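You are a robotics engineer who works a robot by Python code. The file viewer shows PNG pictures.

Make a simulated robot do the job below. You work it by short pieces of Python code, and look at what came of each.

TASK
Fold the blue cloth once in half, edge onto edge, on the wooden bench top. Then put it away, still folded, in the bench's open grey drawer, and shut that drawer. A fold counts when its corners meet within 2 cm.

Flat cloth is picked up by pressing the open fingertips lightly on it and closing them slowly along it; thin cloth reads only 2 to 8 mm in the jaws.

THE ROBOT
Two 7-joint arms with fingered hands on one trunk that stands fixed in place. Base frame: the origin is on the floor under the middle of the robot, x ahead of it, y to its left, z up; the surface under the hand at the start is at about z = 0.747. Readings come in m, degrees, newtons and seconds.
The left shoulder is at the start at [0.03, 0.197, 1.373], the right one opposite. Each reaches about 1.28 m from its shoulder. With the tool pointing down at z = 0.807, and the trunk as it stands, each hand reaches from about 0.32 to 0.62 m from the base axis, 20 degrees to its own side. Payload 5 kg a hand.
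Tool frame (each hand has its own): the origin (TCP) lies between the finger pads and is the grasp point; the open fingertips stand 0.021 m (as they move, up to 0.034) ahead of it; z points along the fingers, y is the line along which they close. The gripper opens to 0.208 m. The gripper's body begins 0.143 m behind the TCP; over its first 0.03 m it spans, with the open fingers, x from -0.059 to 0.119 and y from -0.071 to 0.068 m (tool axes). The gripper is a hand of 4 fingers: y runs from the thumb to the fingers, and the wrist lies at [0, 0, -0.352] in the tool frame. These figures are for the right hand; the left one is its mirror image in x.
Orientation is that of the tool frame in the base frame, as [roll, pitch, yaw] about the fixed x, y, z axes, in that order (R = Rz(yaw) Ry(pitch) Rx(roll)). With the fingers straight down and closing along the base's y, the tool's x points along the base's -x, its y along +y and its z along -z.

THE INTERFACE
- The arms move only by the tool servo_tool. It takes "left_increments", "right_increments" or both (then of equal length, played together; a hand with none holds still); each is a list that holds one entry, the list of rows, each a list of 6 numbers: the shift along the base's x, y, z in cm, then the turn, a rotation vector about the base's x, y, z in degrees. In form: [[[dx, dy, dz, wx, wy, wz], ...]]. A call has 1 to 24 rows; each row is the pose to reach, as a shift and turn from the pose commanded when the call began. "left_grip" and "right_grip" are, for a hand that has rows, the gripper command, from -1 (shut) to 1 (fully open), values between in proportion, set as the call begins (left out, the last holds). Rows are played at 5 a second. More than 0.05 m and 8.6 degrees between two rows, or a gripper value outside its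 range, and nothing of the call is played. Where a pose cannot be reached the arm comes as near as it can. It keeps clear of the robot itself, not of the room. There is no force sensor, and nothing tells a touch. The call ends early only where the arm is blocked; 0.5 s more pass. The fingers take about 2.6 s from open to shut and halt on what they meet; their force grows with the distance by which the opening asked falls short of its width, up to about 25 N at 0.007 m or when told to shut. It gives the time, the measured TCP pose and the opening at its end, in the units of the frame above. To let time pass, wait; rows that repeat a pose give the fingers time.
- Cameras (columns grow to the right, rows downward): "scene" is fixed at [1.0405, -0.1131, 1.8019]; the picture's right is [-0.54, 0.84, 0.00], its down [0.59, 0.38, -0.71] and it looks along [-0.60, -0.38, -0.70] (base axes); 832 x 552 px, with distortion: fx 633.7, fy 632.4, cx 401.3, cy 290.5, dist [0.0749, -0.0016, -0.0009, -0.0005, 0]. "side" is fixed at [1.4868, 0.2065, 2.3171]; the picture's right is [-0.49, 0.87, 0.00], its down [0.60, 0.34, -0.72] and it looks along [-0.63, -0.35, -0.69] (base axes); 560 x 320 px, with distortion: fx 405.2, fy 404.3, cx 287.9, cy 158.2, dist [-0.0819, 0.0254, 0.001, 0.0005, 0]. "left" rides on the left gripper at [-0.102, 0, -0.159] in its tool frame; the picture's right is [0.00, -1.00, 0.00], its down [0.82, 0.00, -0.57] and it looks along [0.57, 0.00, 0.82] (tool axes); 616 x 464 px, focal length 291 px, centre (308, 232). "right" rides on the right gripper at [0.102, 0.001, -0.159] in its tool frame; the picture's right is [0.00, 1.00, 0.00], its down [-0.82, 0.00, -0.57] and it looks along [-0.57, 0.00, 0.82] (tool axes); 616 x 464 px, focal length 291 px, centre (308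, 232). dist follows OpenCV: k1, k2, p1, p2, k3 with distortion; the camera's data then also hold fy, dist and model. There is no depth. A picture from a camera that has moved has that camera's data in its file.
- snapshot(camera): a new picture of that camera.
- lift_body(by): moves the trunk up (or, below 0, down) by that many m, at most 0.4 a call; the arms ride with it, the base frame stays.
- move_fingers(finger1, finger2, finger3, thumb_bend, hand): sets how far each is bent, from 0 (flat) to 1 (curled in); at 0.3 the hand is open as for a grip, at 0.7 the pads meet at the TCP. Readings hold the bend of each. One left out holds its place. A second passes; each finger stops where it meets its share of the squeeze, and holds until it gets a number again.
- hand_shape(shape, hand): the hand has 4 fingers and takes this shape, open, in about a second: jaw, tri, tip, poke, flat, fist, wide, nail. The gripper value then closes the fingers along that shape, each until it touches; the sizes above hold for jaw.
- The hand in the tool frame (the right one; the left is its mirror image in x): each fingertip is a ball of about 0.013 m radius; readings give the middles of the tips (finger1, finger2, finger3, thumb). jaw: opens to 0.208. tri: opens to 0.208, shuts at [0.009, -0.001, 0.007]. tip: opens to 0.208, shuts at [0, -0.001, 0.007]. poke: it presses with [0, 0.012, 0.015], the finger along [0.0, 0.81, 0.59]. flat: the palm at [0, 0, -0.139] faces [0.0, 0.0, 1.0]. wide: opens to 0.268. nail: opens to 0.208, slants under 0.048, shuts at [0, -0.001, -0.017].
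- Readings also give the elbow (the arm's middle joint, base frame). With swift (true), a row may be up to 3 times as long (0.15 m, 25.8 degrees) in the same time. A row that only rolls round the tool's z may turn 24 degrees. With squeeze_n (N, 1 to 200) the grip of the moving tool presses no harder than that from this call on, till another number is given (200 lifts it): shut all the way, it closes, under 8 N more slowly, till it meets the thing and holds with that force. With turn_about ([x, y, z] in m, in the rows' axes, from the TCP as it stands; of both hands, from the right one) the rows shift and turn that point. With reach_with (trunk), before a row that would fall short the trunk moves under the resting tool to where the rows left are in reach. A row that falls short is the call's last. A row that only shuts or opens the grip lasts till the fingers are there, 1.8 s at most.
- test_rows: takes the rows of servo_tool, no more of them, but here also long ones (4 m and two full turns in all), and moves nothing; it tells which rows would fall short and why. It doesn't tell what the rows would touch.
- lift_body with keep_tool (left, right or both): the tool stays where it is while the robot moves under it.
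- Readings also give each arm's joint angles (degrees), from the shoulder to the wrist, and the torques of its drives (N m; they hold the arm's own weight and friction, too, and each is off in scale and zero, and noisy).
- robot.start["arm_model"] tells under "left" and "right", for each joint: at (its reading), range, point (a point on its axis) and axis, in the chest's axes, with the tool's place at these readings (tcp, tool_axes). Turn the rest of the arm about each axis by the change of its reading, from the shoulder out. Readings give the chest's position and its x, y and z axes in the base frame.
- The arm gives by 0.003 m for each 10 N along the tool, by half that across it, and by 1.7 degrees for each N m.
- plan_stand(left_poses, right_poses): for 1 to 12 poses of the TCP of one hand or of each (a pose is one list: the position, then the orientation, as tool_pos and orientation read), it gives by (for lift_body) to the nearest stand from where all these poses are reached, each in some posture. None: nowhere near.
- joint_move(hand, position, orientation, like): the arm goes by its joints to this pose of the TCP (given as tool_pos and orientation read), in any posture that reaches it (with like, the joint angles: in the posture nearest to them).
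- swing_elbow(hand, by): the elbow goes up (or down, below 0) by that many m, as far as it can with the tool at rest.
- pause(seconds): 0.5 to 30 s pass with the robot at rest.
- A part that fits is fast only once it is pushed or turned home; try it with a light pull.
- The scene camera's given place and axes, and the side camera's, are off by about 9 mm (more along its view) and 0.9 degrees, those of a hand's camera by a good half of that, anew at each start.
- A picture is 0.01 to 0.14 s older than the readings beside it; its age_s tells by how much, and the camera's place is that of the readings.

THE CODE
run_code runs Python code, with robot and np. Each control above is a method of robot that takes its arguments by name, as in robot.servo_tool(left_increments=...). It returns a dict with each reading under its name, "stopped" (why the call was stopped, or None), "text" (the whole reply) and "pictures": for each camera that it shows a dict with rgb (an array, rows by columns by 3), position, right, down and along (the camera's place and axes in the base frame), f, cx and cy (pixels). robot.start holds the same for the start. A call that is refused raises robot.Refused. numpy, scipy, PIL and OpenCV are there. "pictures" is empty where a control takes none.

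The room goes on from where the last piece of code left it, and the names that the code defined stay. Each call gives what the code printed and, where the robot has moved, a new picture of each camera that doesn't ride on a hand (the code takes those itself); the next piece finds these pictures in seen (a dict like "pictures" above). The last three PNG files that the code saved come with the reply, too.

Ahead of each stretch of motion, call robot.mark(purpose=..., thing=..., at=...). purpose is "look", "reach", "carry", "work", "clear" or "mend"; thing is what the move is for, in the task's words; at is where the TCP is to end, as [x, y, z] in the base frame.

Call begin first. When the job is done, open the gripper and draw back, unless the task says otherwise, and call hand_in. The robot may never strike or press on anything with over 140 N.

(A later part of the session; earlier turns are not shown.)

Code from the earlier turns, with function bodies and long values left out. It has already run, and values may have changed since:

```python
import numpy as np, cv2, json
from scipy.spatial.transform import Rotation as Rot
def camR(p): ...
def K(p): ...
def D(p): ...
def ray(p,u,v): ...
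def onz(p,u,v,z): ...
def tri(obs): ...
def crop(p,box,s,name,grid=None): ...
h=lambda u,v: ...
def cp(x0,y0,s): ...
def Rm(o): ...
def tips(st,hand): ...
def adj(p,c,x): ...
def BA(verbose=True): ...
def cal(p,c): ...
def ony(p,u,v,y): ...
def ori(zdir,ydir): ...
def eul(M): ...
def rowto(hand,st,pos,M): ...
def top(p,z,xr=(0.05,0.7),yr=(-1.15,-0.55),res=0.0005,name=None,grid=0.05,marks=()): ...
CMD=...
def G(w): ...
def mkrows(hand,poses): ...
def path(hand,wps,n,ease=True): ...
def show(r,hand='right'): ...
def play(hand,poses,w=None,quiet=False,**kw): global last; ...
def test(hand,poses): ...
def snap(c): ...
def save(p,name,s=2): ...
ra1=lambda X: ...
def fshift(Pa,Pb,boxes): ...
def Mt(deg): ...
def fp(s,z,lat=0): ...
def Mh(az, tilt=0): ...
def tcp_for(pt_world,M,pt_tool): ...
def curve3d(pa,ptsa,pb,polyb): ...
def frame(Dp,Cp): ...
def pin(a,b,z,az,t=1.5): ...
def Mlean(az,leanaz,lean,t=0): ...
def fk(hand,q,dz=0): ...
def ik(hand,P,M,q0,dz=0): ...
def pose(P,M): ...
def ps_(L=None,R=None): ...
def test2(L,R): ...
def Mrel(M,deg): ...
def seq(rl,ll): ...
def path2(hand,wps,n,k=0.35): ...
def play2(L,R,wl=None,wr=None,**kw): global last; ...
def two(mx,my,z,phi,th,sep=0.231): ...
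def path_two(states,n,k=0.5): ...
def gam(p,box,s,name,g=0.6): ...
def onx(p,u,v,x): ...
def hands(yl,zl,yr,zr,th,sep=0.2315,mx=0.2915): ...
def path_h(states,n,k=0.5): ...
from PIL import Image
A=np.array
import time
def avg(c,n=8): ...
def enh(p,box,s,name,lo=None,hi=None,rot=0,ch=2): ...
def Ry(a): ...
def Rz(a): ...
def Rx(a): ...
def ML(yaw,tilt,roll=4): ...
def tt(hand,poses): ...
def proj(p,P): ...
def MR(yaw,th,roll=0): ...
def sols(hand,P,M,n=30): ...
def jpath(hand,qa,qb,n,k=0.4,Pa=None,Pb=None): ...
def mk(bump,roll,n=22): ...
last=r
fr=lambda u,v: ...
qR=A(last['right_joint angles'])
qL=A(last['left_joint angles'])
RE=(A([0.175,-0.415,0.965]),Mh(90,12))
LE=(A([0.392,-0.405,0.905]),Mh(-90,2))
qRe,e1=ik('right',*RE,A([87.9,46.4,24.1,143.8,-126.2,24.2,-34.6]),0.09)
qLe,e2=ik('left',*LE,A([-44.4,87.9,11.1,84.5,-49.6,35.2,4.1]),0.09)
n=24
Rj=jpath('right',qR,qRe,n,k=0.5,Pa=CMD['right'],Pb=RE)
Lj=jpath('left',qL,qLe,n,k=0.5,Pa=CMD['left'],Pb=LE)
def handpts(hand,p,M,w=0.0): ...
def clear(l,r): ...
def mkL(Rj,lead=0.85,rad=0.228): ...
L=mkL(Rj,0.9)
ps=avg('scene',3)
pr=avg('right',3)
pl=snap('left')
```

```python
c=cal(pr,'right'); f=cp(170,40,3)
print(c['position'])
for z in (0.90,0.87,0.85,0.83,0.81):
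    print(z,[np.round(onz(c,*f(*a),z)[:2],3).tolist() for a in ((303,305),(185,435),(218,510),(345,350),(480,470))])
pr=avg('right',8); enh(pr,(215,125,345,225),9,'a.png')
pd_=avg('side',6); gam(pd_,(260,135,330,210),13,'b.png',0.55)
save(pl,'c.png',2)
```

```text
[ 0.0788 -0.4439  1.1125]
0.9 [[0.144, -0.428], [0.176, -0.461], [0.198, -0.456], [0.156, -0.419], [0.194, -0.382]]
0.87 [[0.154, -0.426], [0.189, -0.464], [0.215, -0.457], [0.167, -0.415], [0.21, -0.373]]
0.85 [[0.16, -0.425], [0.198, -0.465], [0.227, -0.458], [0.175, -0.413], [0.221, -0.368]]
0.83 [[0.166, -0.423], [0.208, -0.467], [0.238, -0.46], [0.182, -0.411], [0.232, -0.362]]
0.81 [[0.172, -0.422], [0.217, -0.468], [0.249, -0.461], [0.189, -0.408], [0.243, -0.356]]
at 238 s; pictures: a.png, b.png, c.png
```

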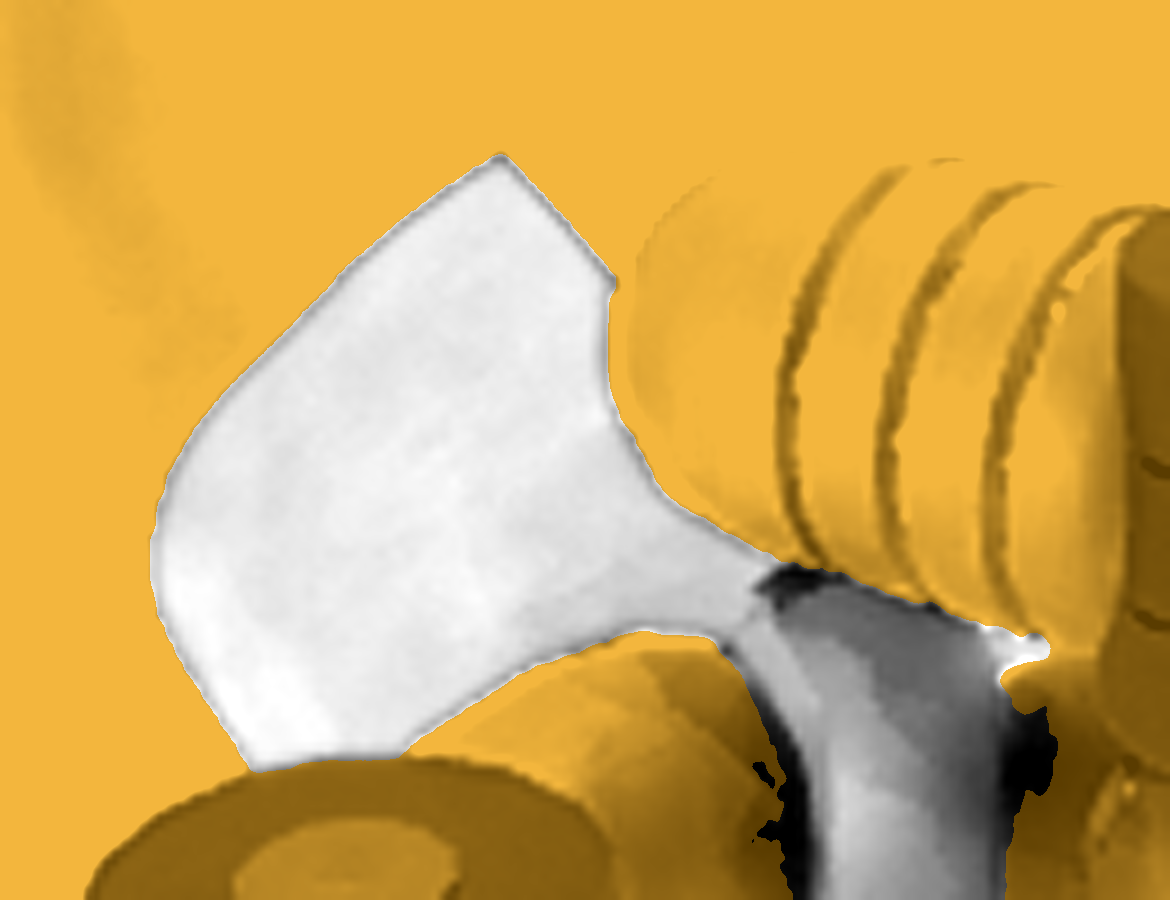

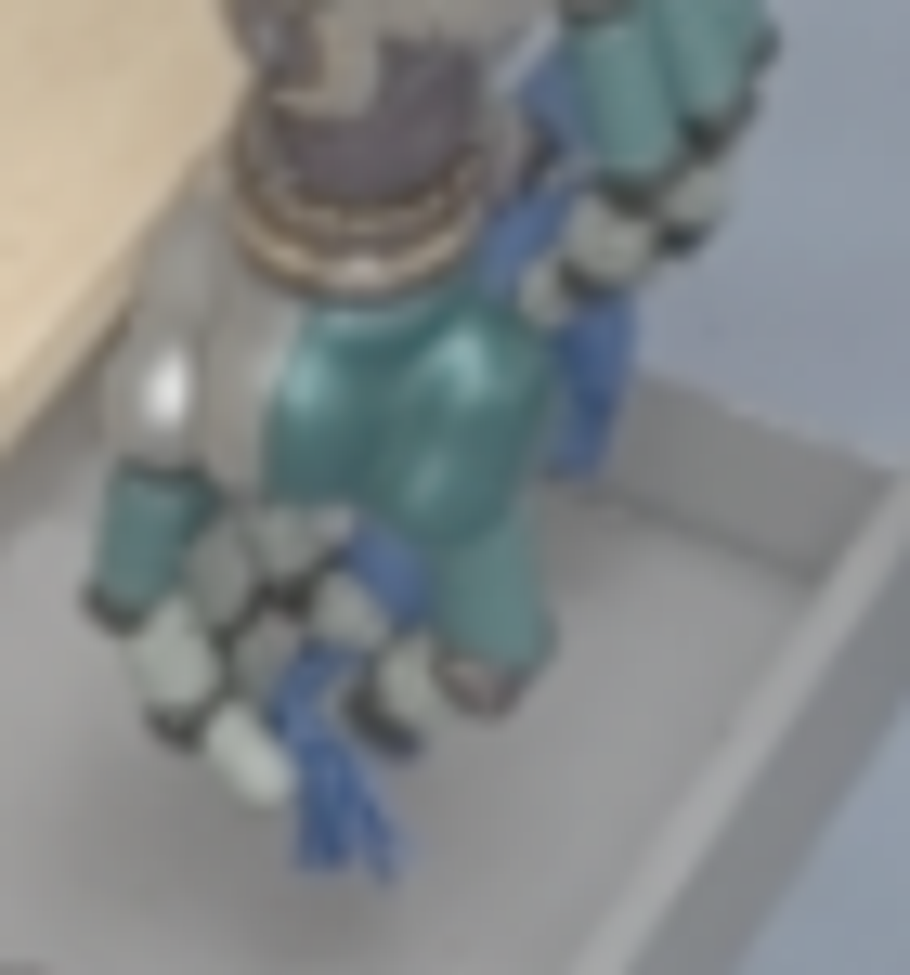

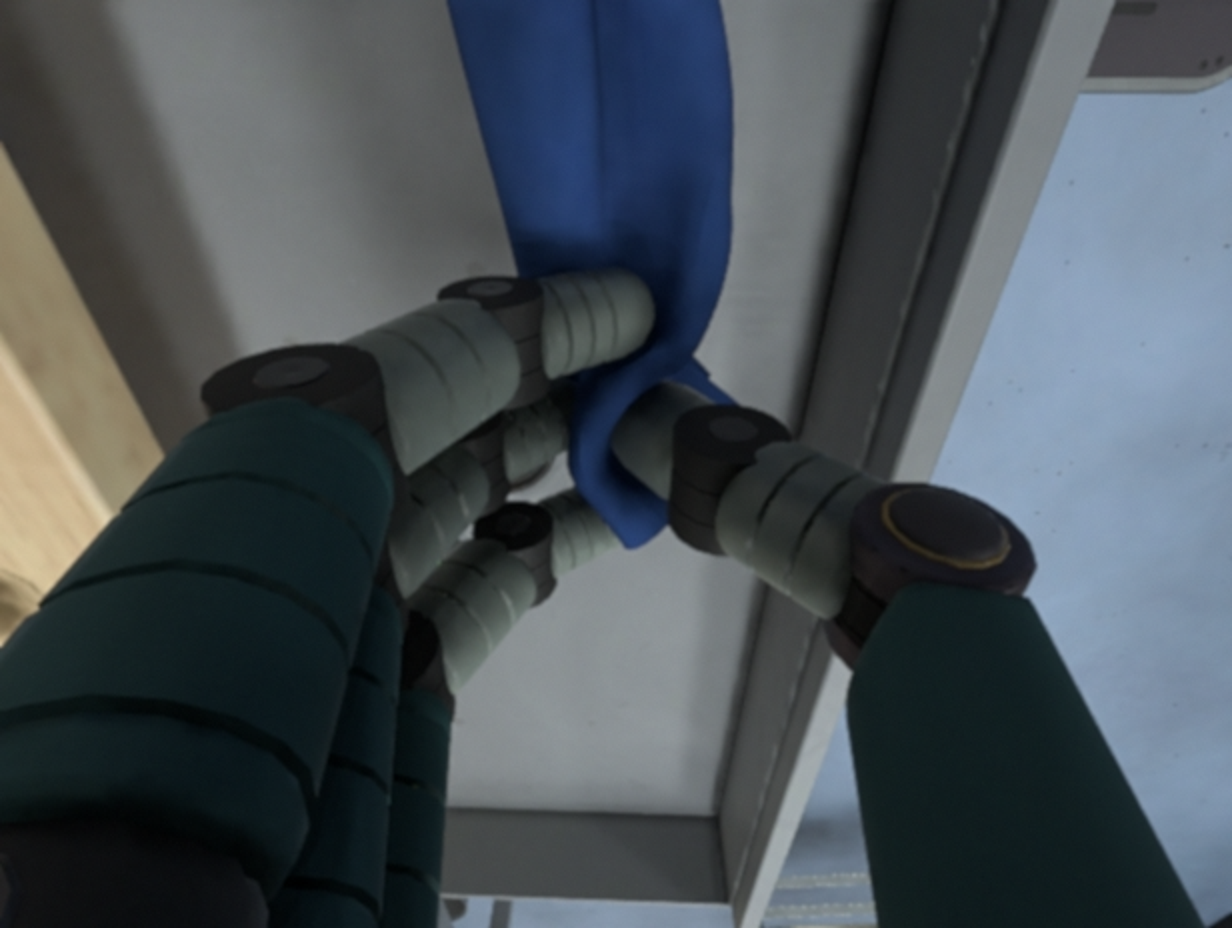

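```python
RH=(A([0.172,-0.358,0.925]),Mh(90,17)); LH=(A([0.405,-0.358,0.876]),Mh(-90,0))
L=path2('left',[LH],8,k=0.9); R=path2('right',[RH],8,k=0.9)
print(np.linalg.norm(LH[0]-RH[0]))
txt=robot.test_rows(left_increments=[mkrows('left',L)],right_increments=[mkrows('right',R)])['text']; print(txt[:300])
assert txt.startswith('every row')
robot.mark(purpose='carry',thing='blue cloth',at=list(RH[0]))
r=play2(L,R)
time.sleep(1.5)
ps=avg('scene',3); pr=avg('right',3); pl=snap('left')
gam(pr,(170,40,450,400),3,'a.png',0.55)
gam(ps,(420,270,620,480),5,'b.png',0.6)
gam(pl,(150,0,480,330),3,'c.png',0.55)
```

```text
0.23809661904361437
every row is in reach
left fingertips at the last pose, as now bent (base frame): [[0.366, -0.363, 0.872], [0.403, -0.381, 0.865], [0.44, -0.364, 0.872], [0.403, -0.348, 0.873]]
right fingertips at the last pose, as now bent (base frame): [[0.135, -0.357, 0.92], [0.172, -0.336, 0.92], [0.209, -0.356
t 239.9 stopped None pos [0.402, -0.3586, 0.8781] cmd [ 0.405 -0.358  0.876] ori [179.5, 0.4, -0.3] w 0.0002
  tips [[-0.037, 0.005, 0.0049], [-0.0001, 0.0241, 0.0117], [0.0371, 0.0069, 0.0053], [-0.0004, -0.0089, 0.0033]] bend [0.72, 0.65, 0.72, 0.71] tipz [0.8735 0.8666 0.8726 0.8747]
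  q [-34.5, 83.8, 18.0, 92.1, -63.9, 37.1, 10.7] tau [-7.23, -44.82, 8.66, -11.72, -1.26, 0.55, 0.47] elbow [0.4166, -0.0632, 1.5692] chest [0.003, -0.0061, 1.4613]
t 239.9 stopped None pos [0.1723, -0.3569, 0.9252] cmd [ 0.172 -0.358  0.925] ori [162.6, -0.4, -179.9] w 0.0
  tips [[0.0368, 0.0001, 0.0052], [-0.0009, 0.0201, 0.011], [-0.0369, 0.0006, 0.0056], [0.0003, -0.0103, 0.006]] bend [0.74, 0.67, 0.73, 0.7] tipz [0.9205 0.9207 0.9198 0.9164]
  q [45.2, 41.3, -21.4, 145.4, -59.9, -14.2, -91.9] tau [-3.12, -30.55, -2.59, 10.81, -0.42, 1.99, -0.02] elbow [0.2624, -0.5487, 1.6917] chest [0.003, -0.0061, 1.4613]
at 241 s; pictures: scene, side, a.png, b.png, c.png
```

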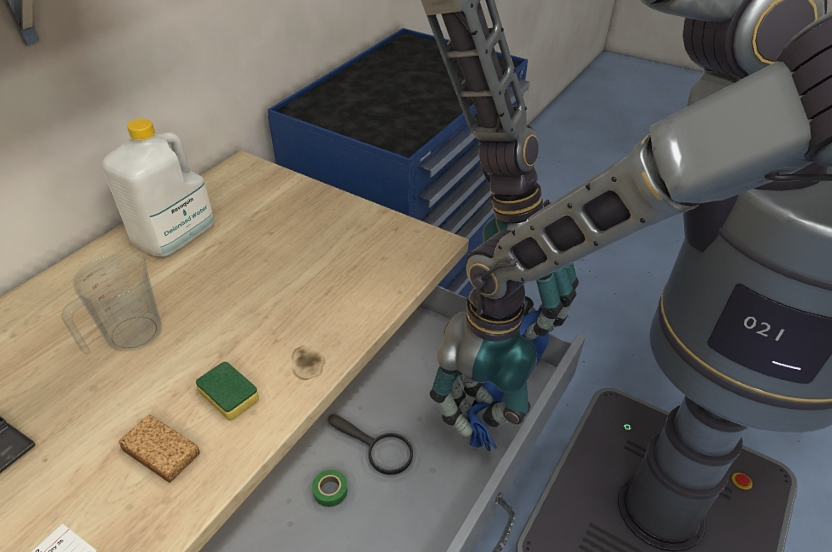

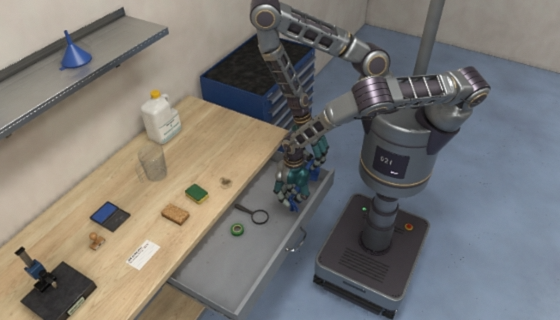

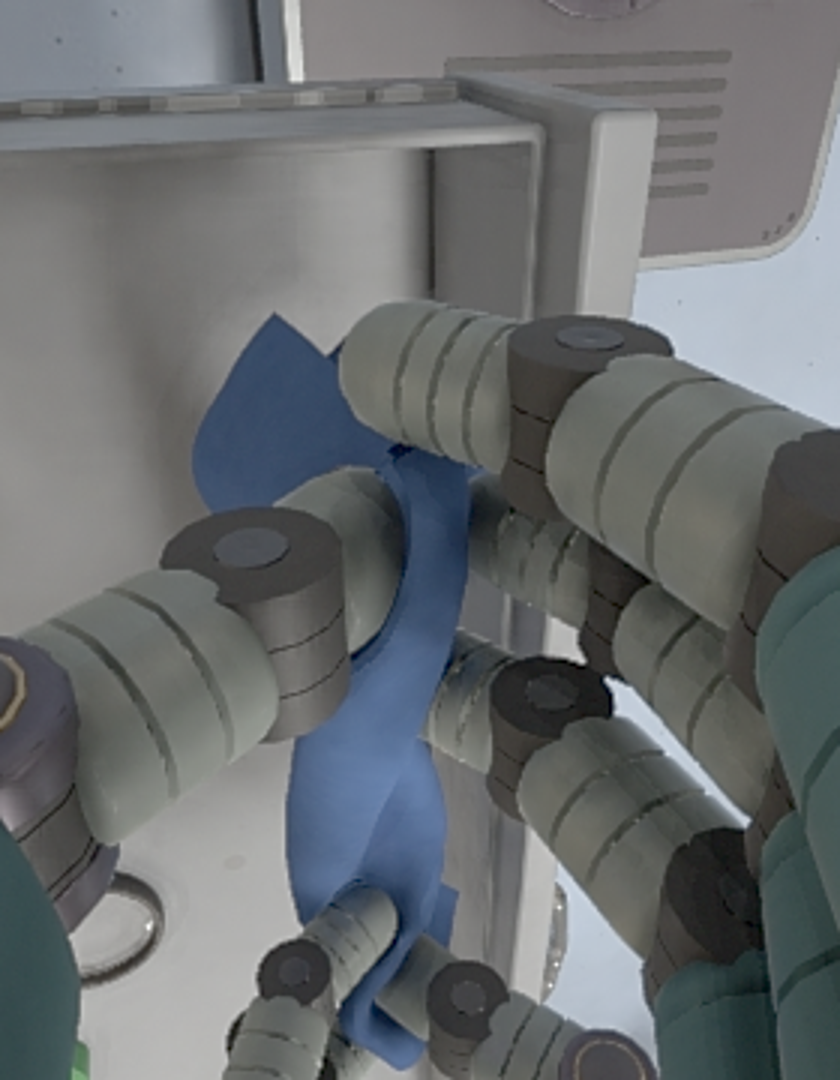

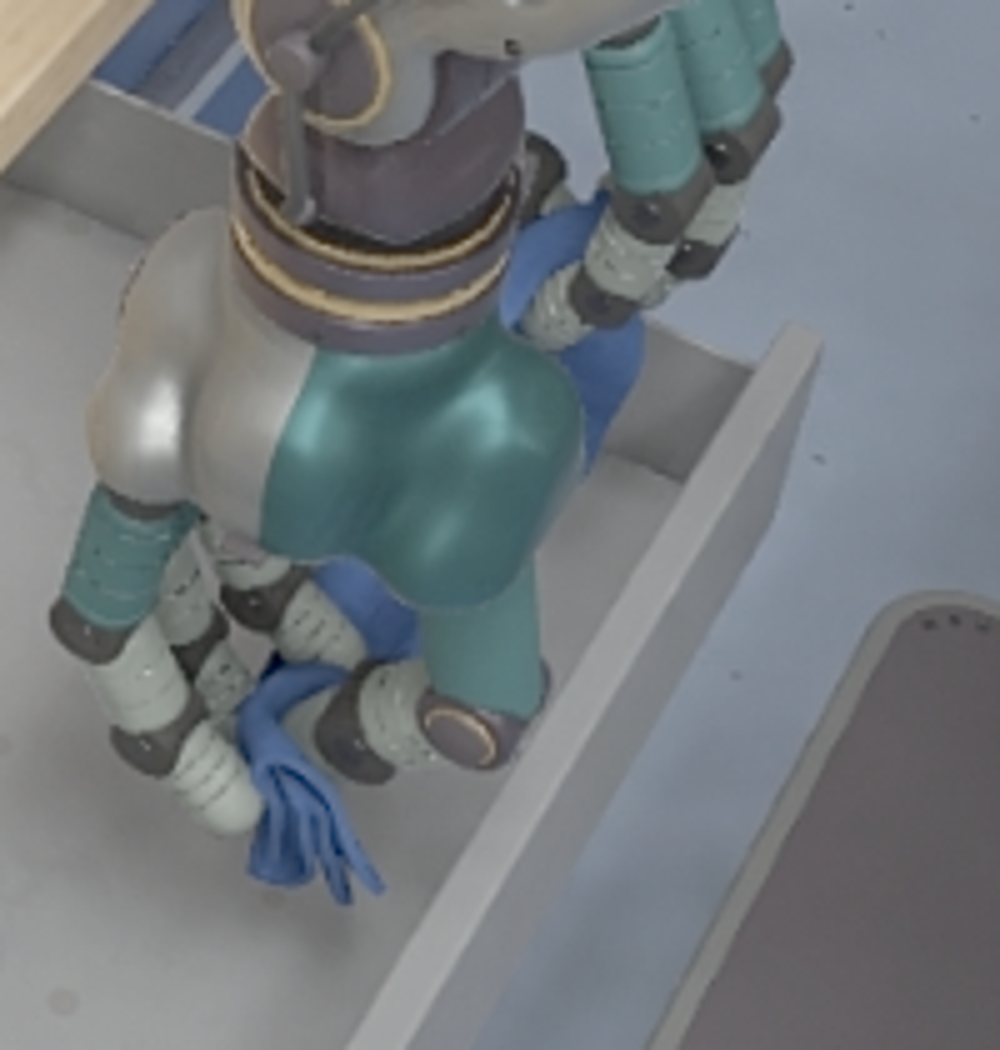

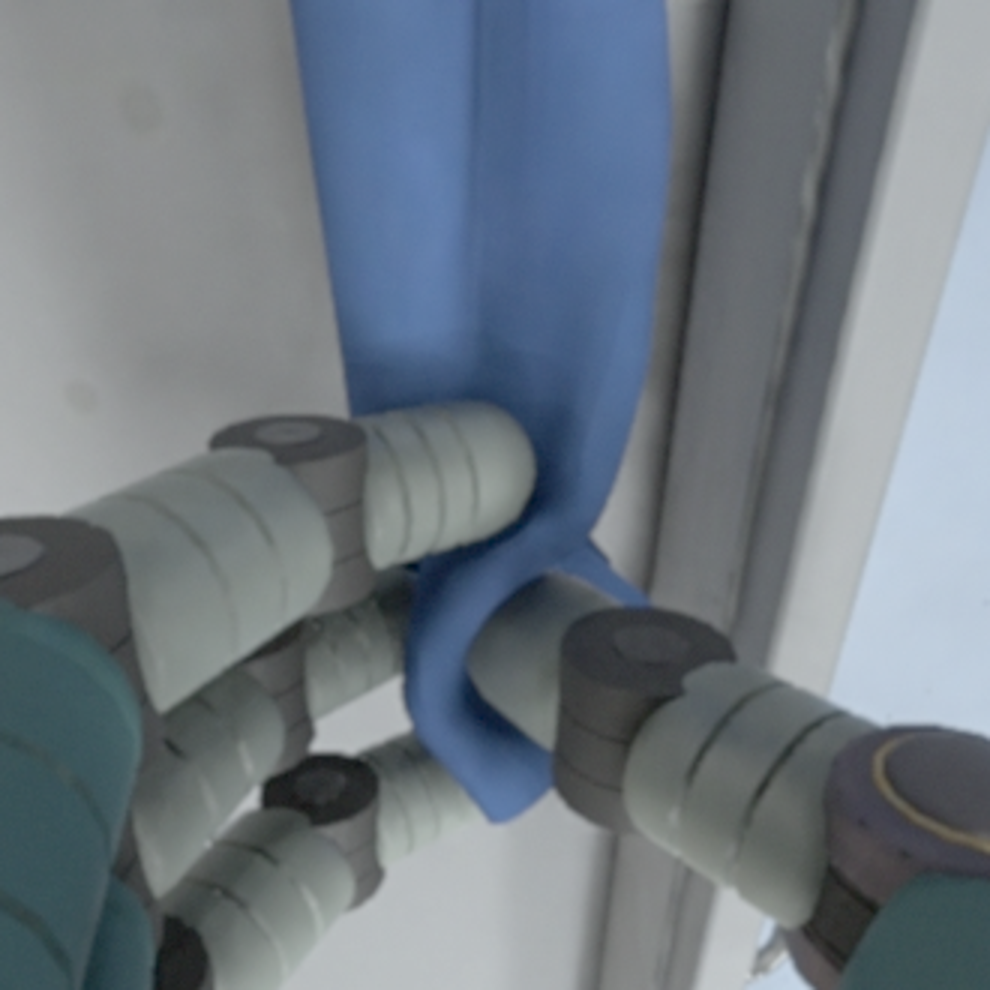

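```python
c=cal(pr,'right'); f=cp(170,40,3)
print(c['position'],tips(last,'right'))
for z in (0.83,0.81,0.79,0.775):
    print(z,[np.round(onz(c,*f(*a),z)[:2],3).tolist() for a in ((274,314),(193,455),(212,510),(328,355),(340,345),(443,830),(456,888))])
fl=cp(150,0,3)
for z in (0.86,0.83,0.80):
    print(z,[np.round(onz(pl,*fl(*a),z)[:2],3).tolist() for a in ((292,0),(350,410),(670,100),(645,350),(610,562),(650,605))])
cs=cal(ps,'scene'); fs=cp(420,270,5)
print('A',tri([(cs,*fs(383,890)),(c,*f(456,888))]))
for x in (0.43,0.445,0.46): print(x,[onx(cs,*fs(*a),x)[1:] for a in ((383,890),(345,900),(255,878),(305,880),(270,765))])
pr=avg('right',8); enh(pr,(215,125,345,225),9,'a.png')
pd_=avg('side',6); gam(pd_,(265,145,335,220),13,'b.png',0.55)
```

```text
[ 0.0758 -0.4017  1.0679] [[ 0.1355 -0.3553  0.9205]
 [ 0.1731 -0.3344  0.9207]
 [ 0.2092 -0.3546  0.9198]
 [ 0.172  -0.3649  0.9164]]
0.83 [[0.151, -0.371], [0.189, -0.398], [0.208, -0.395], [0.164, -0.357], [0.162, -0.353], [0.382, -0.319], [0.426, -0.312]]
0.81 [[0.157, -0.368], [0.199, -0.398], [0.22, -0.395], [0.172, -0.353], [0.169, -0.349], [0.408, -0.312], [0.455, -0.305]]
0.79 [[0.164, -0.366], [0.209, -0.398], [0.231, -0.394], [0.179, -0.349], [0.176, -0.345], [0.434, -0.305], [0.485, -0.297]]
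0.775 [[0.168, -0.364], [0.216, -0.397], [0.239, -0.394], [0.184, -0.346], [0.181, -0.342], [0.453, -0.3], [0.507, -0.291]]
0.86 [[0.289, -0.388], [0.353, -0.384], [0.302, -0.326], [0.341, -0.326], [0.386, -0.329], [0.397, -0.319]]
0.83 [[0.286, -0.393], [0.362, -0.388], [0.302, -0.321], [0.348, -0.321], [0.4, -0.324], [0.413, -0.312]]
0.8 [[0.284, -0.398], [0.37, -0.393], [0.302, -0.316], [0.355, -0.315], [0.415, -0.319], [0.429, -0.306]]
A (array([ 0.4179, -0.3144,  0.8355]), [0.0002, 0.0002])
0.43 [array([-0.3107,  0.8545]), array([-0.3235,  0.8374]), array([-0.3577,  0.8221]), array([-0.3391,  0.8366]), array([-0.3576,  0.8909])]
0.445 [array([-0.3058,  0.8781]), array([-0.3183,  0.8614]), array([-0.3517,  0.8465]), array([-0.3335,  0.8606]), array([-0.3516,  0.9136])]
0.46 [array([-0.3009,  0.9017]), array([-0.3131,  0.8854]), array([-0.3457,  0.8709]), array([-0.3279,  0.8847]), array([-0.3456,  0.9363])]
at 241 s; pictures: a.png, b.png
```

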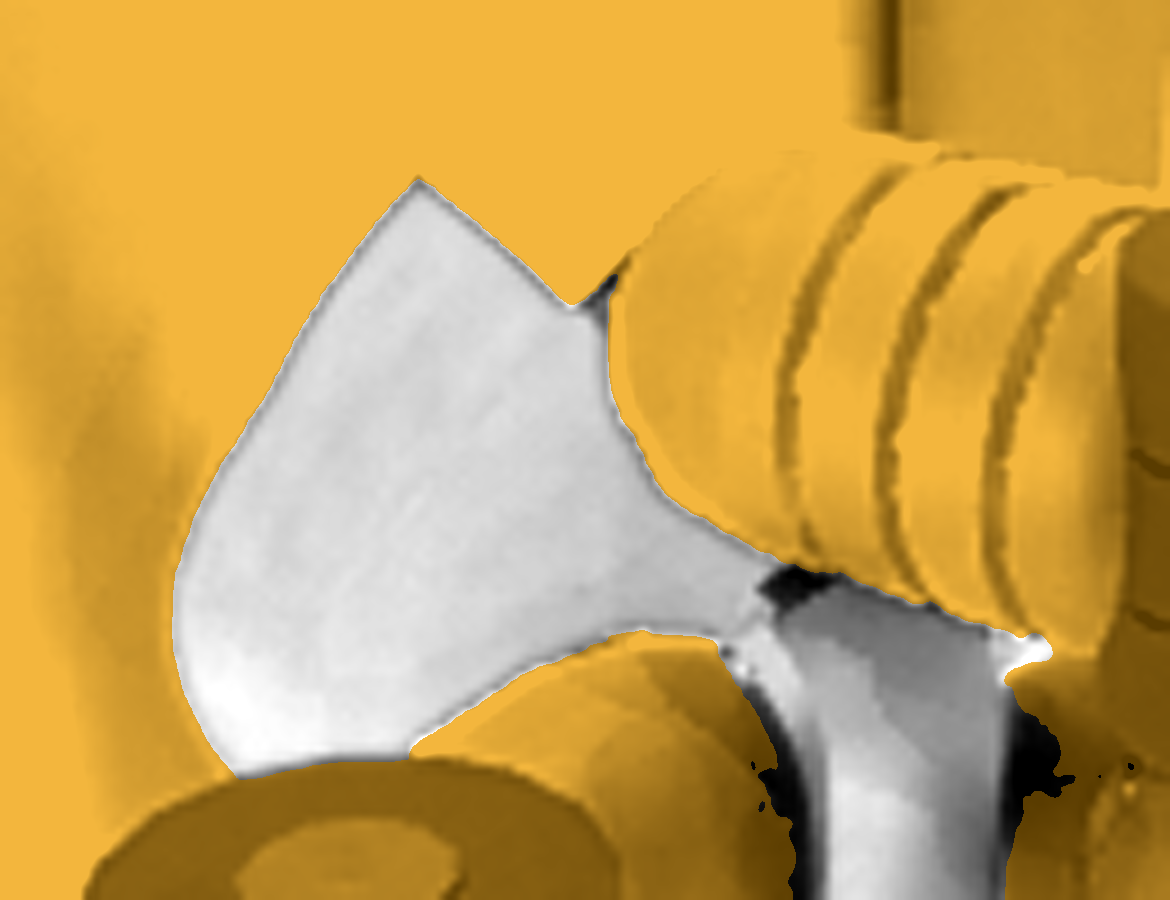

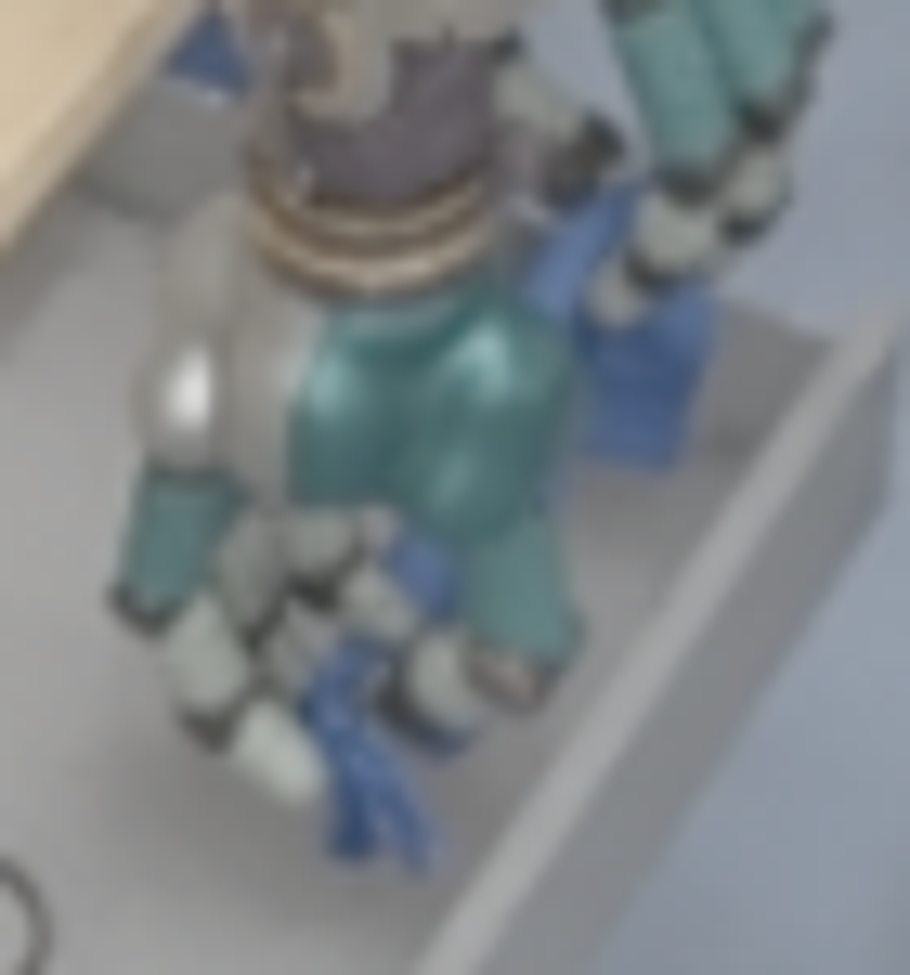

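```python
LH=(A([0.4235,-0.356,0.882]),Mh(-90,0))
L=path2('left',[LH],3,k=0.5)
robot.mark(purpose='carry',thing='blue cloth',at=list(LH[0]))
r=play('left',L); show(r,'right')
print(np.linalg.norm(A(r['left_tool_pos'])-A(r['right_tool_pos'])))
time.sleep(1.0)
ps=avg('scene',3); pr=avg('right',3); pl=snap('left')
gam(pr,(170,40,450,420),3,'a.png',0.55)
gam(ps,(420,270,620,480),5,'b.png',0.6)
gam(pl,(150,0,480,330),3,'c.png',0.55)
```

```text
t 241.8 stopped None pos [0.4171, -0.3569, 0.8833] cmd [ 0.4235 -0.356   0.882 ] ori [179.8, 0.8, -0.3] w 0.0002
  tips [[-0.037, 0.005, 0.0049], [-0.0001, 0.0241, 0.0117], [0.0371, 0.0069, 0.0053], [-0.0004, -0.0089, 0.0033]] bend [0.72, 0.65, 0.72, 0.71] tipz [0.8789 0.8717 0.8775 0.88  ]
  q [-33.0, 83.5, 18.7, 90.8, -62.8, 38.5, 7.9] tau [-5.77, -47.23, 5.33, -13.38, -2.39, 0.68, 0.49] elbow [0.4276, -0.0524, 1.5722] chest [0.0032, -0.006, 1.4613]
t 241.8 stopped None pos [0.1749, -0.3575, 0.9242] cmd [ 0.172 -0.358  0.925] ori [162.7, -0.3, -179.9] w 0.0
  tips [[0.0368, 0.0001, 0.0052], [-0.0009, 0.0201, 0.011], [-0.0373, 0.0021, 0.0078], [0.0003, -0.0103, 0.006]] bend [0.74, 0.67, 0.72, 0.7] tipz [0.9195 0.9197 0.9172 0.9154]
  q [45.2, 41.4, -21.3, 145.3, -59.9, -14.2, -91.9] tau [-2.33, -30.29, -3.9, 12.7, -0.17, 3.68, 0.05] elbow [0.2631, -0.5514, 1.6876] chest [0.0032, -0.006, 1.4613]
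0.24562982310786288
at 242 s; pictures: scene, side, a.png, b.png, c.png
```

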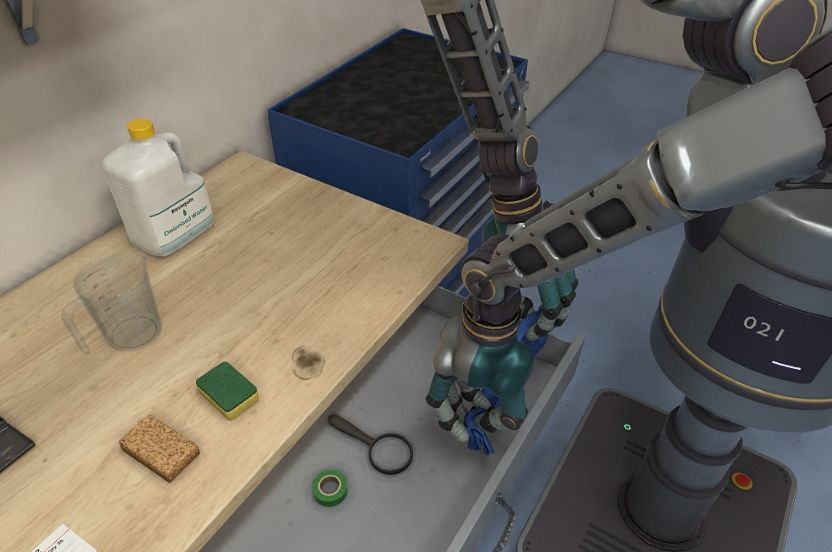

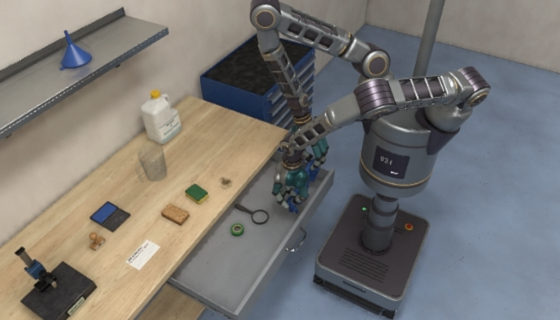

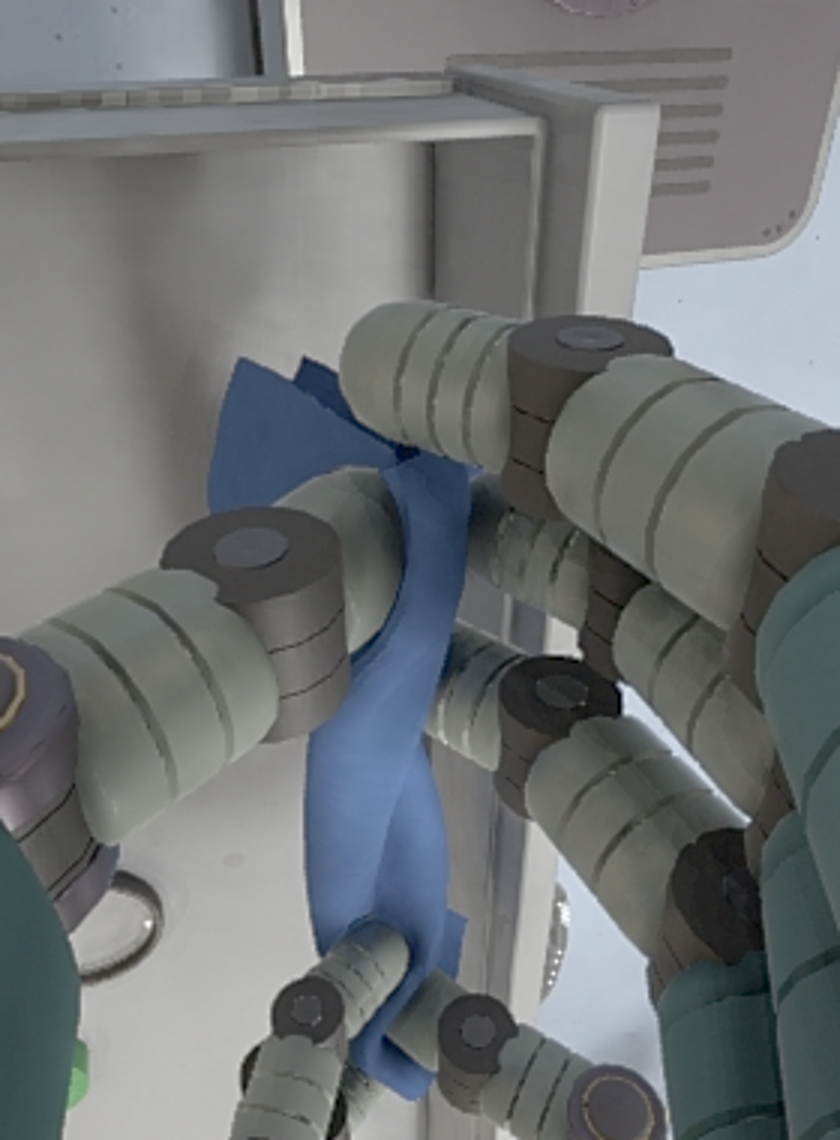

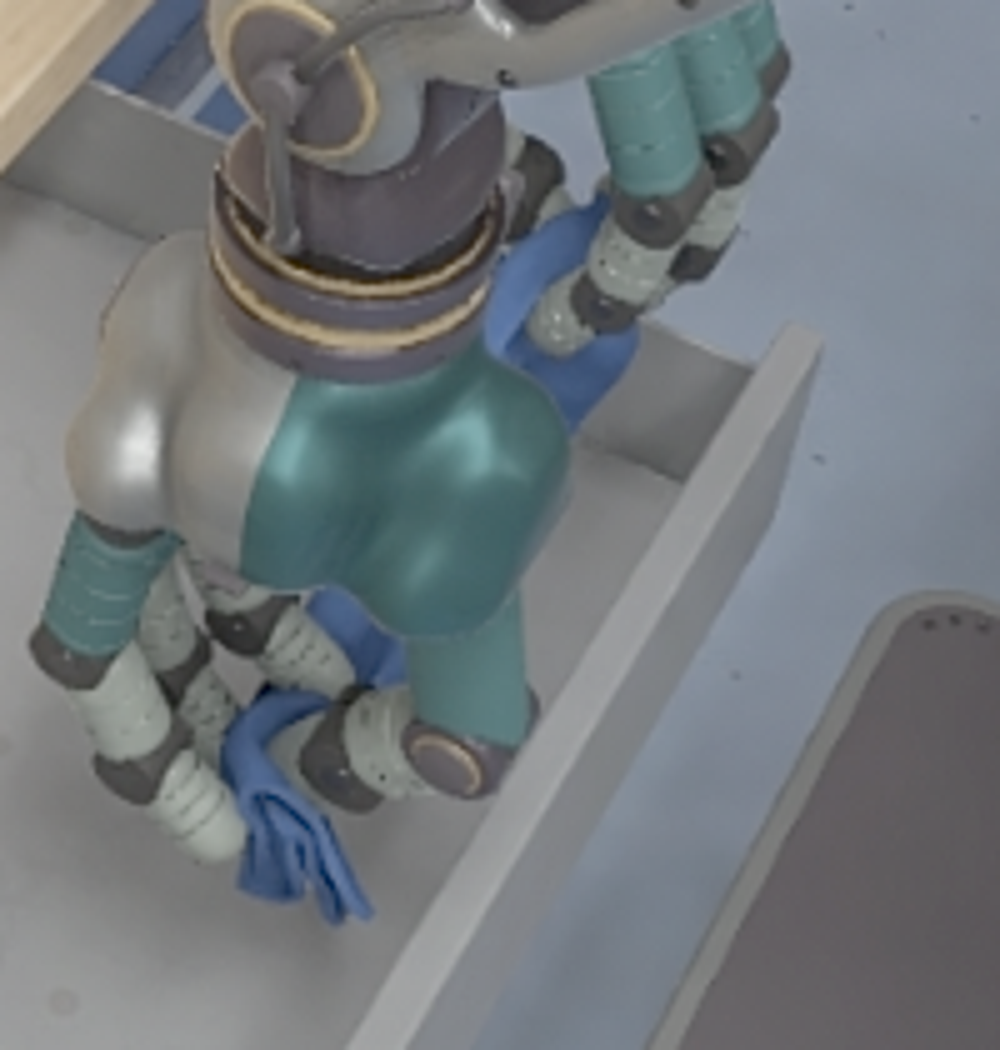

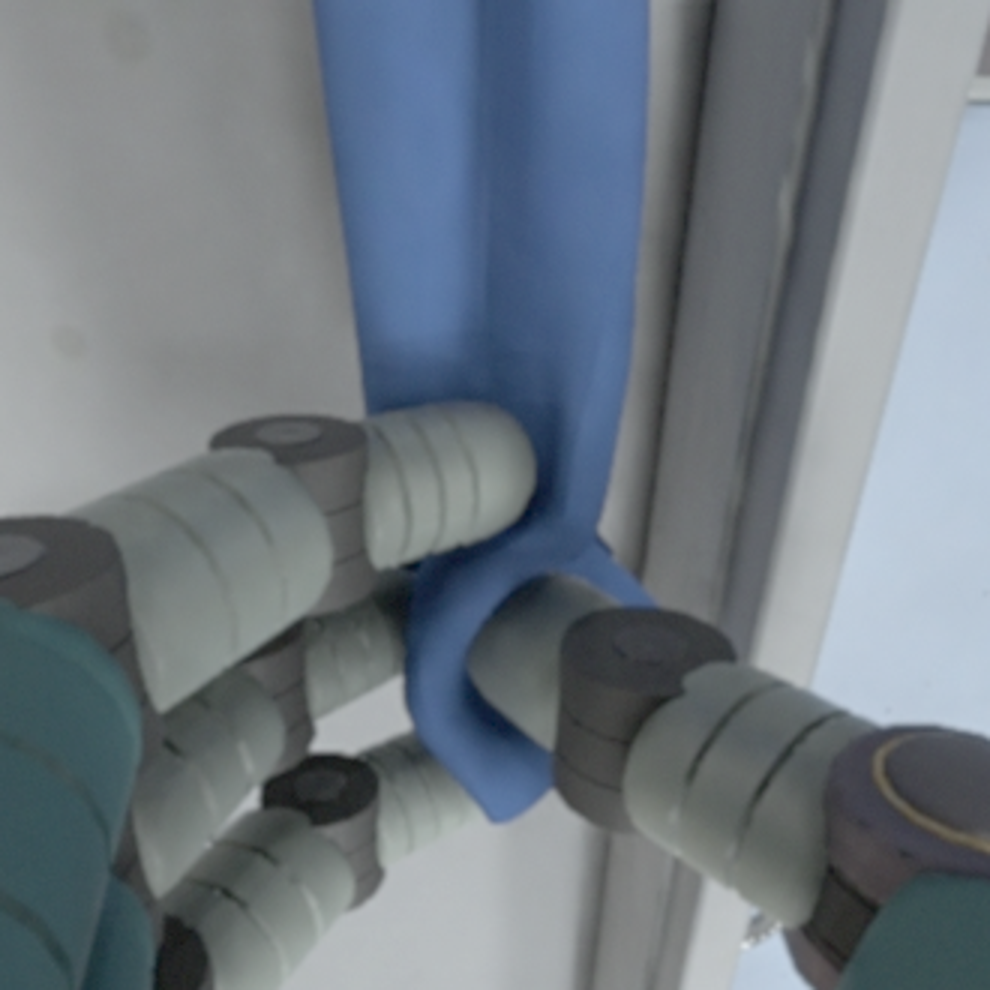

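```python
L=path2('left',[(A([0.4125,-0.358,0.868]),Mh(-90,0)),(A([0.4125,-0.378,0.856]),Mh(-90,1)),(A([0.4125,-0.405,0.846]),Mh(-90,3))],8,k=0.5)
R=path2('right',[(A([0.172,-0.362,0.906]),Mh(90,20)),(A([0.172,-0.385,0.892]),Mh(90,22)),(A([0.172,-0.416,0.880]),Mh(90,21))],8,k=0.5)
print([round(float(np.linalg.norm(l[0]-r_[0])),3) for l,r_ in zip(L,R)])
txt=robot.test_rows(left_increments=[mkrows('left',L)],right_increments=[mkrows('right',R)])['text']; print(txt[:200])
assert txt.startswith('every row')
robot.mark(purpose='carry',thing='blue cloth',at=[0.172,-0.416,0.880])
r=play2(L,R)
ps=avg('scene',3); pr=avg('right',3); pl=snap('left')
gam(pr,(170,40,450,420),3,'a.png',0.55)
gam(ps,(410,280,610,480),5,'b.png',0.6)
gam(pl,(150,0,480,330),3,'c.png',0.55)
```

```text
[0.25, 0.244, 0.243, 0.243, 0.243, 0.243, 0.243, 0.243]
every row is in reach
left fingertips at the last pose, as now bent (base frame): [[0.374, -0.41, 0.842], [0.411, -0.429, 0.836], [0.448, -0.412, 0.842], [0.411, -0.396, 0.842]]
right fingertips at th
t 244.4 stopped None pos [0.4088, -0.4063, 0.8466] cmd [ 0.4125 -0.405   0.846 ] ori [177.3, 0.3, -0.3] w 0.0002
  tips [[-0.037, 0.0056, 0.0051], [-0.0001, 0.0241, 0.0117], [0.0371, 0.0069, 0.0053], [-0.0004, -0.0089, 0.0033]] bend [0.72, 0.65, 0.72, 0.71] tipz [0.842  0.836  0.8414 0.8429]
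  q [-35.3, 89.1, 18.8, 84.3, -63.5, 36.7, 8.7] tau [-8.71, -45.73, 10.52, -10.46, -0.87, 0.03, 0.28] elbow [0.4104, -0.0859, 1.5324] chest [0.0044, -0.0048, 1.4606]
t 244.4 stopped None pos [0.1716, -0.4156, 0.8797] cmd [ 0.172 -0.416  0.88 ] ori [158.5, -0.2, 180.0] w 0.0
  tips [[0.0368, 0.0001, 0.0052], [-0.0009, 0.0201, 0.011], [-0.0373, 0.0031, 0.0078], [0.0003, -0.0103, 0.006]] bend [0.74, 0.67, 0.72, 0.7] tipz [0.875  0.8768 0.8734 0.8703]
  q [86.9, 44.9, 17.3, 132.9, -68.5, 12.7, -96.2] tau [-2.09, -37.33, 5.58, 7.77, 0.66, 1.1, 0.04] elbow [0.0612, -0.6479, 1.6304] chest [0.0044, -0.0048, 1.4606]
at 245 s; pictures: scene, side, a.png, b.png, c.png
```

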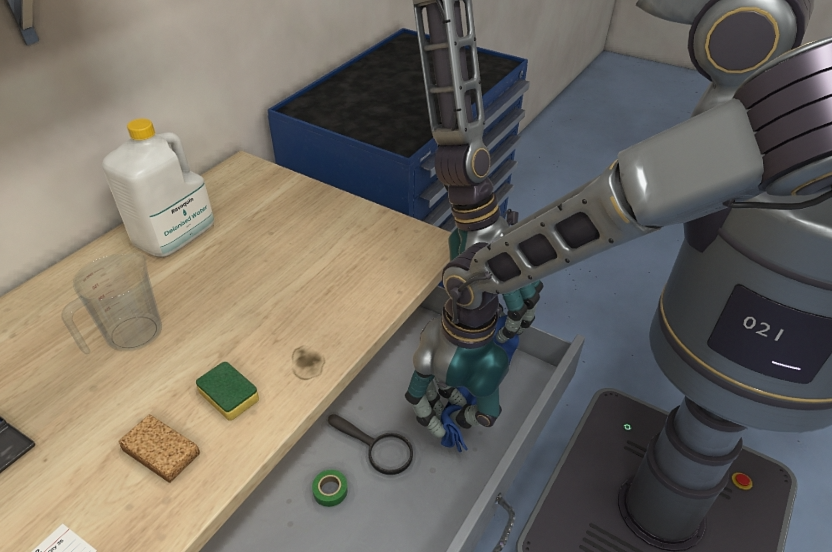

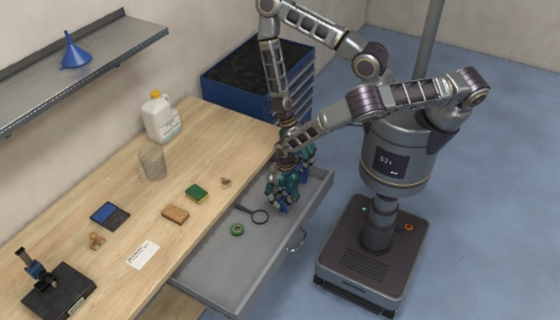

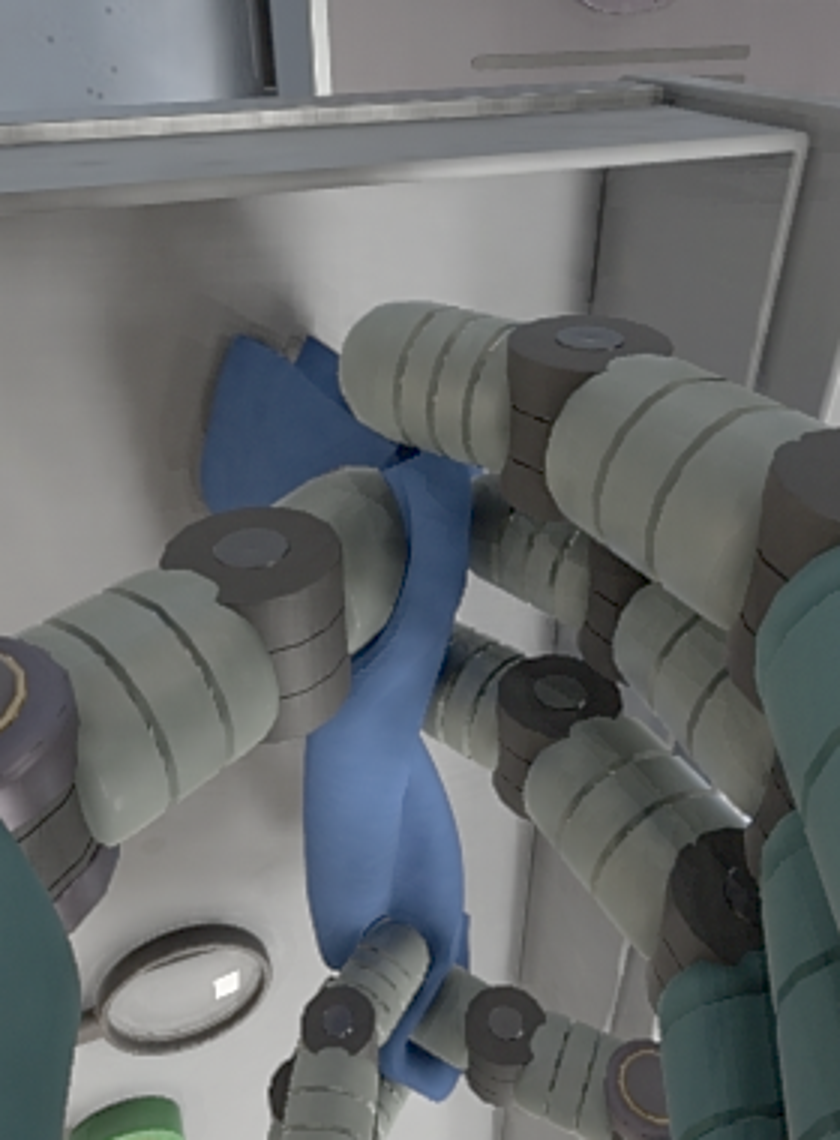

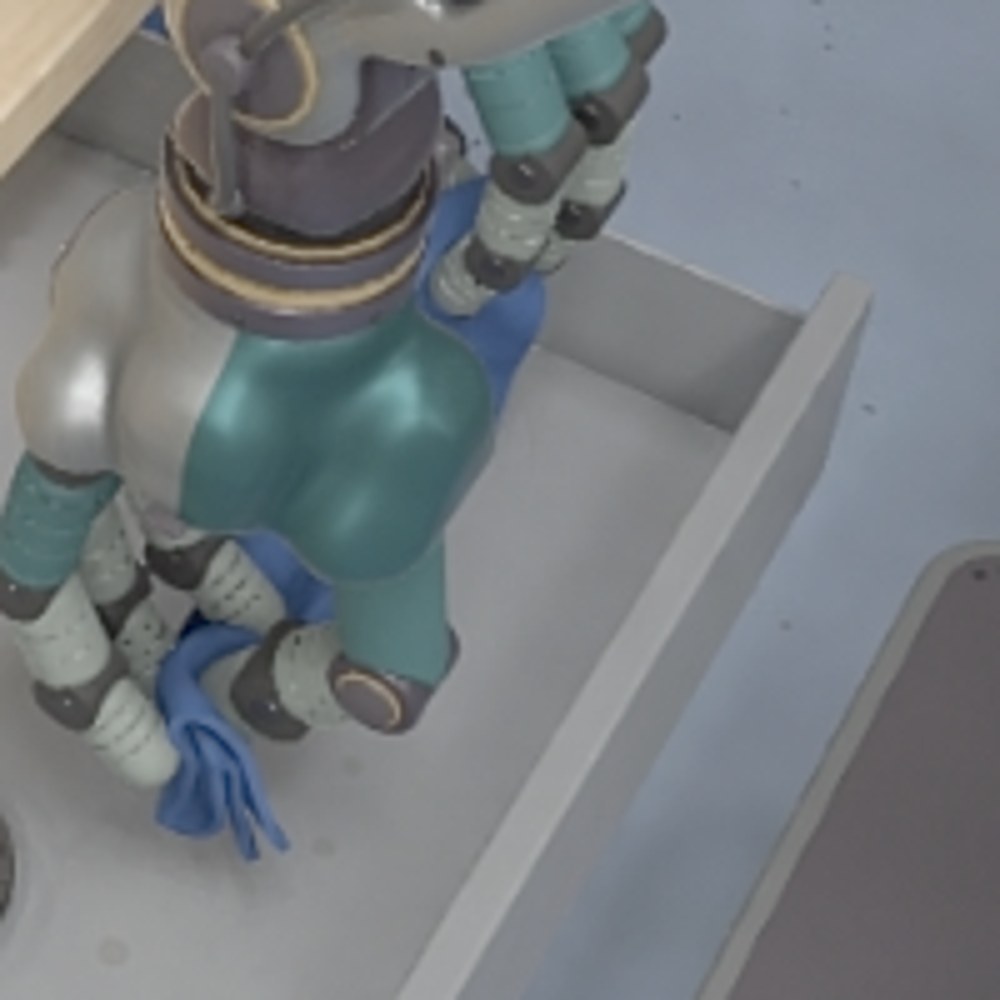

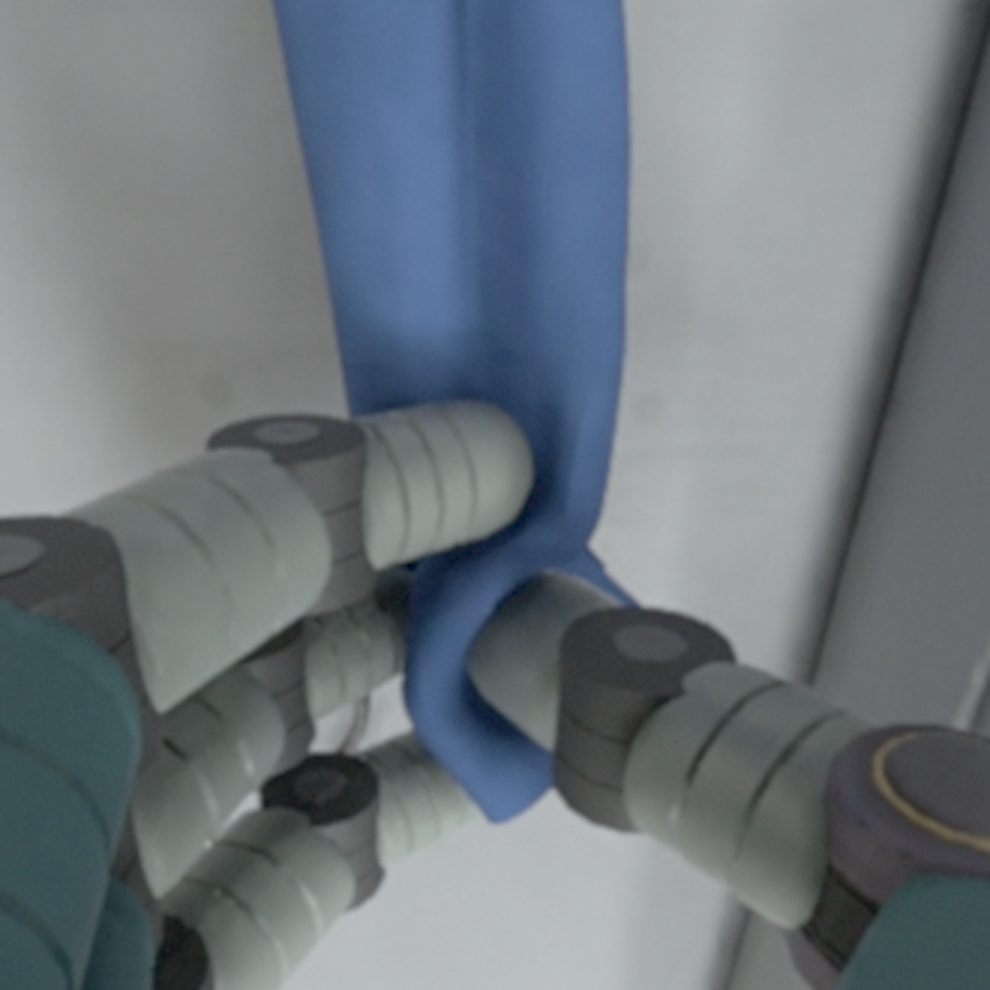

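```python
c=cal(pr,'right'); f=cp(170,40,3)
print(c['position'],tips(last,'right'))
for z in (0.78,0.765,0.753):
    print(z,[np.round(onz(c,*f(*a),z)[:2],3).tolist() for a in ((238,336),(202,460),(212,512),(308,336),(463,870))])
pr=avg('right',8); a=pr['rgbf'][125:225,205:335]; a=np.clip((a-20)/110,0,1)**0.8*255
Image.fromarray(a.astype('uint8')).resize((1170,900),Image.BICUBIC).save('a.png')
pd_=avg('side',6); gam(pd_,(260,145,330,220),13,'b.png',0.55)
```

```text
[ 0.0738 -0.4693  1.0207] [[ 0.1348 -0.4136  0.875 ]
 [ 0.1725 -0.3929  0.8768]
 [ 0.2089 -0.4099  0.8734]
 [ 0.1713 -0.423   0.8703]]
0.78 [[0.157, -0.431], [0.192, -0.446], [0.21, -0.446], [0.159, -0.411], [0.429, -0.355]]
0.765 [[0.162, -0.429], [0.2, -0.445], [0.219, -0.444], [0.165, -0.408], [0.451, -0.348]]
0.753 [[0.166, -0.427], [0.206, -0.444], [0.226, -0.443], [0.169, -0.405], [0.469, -0.342]]
at 245 s; pictures: a.png, b.png
```

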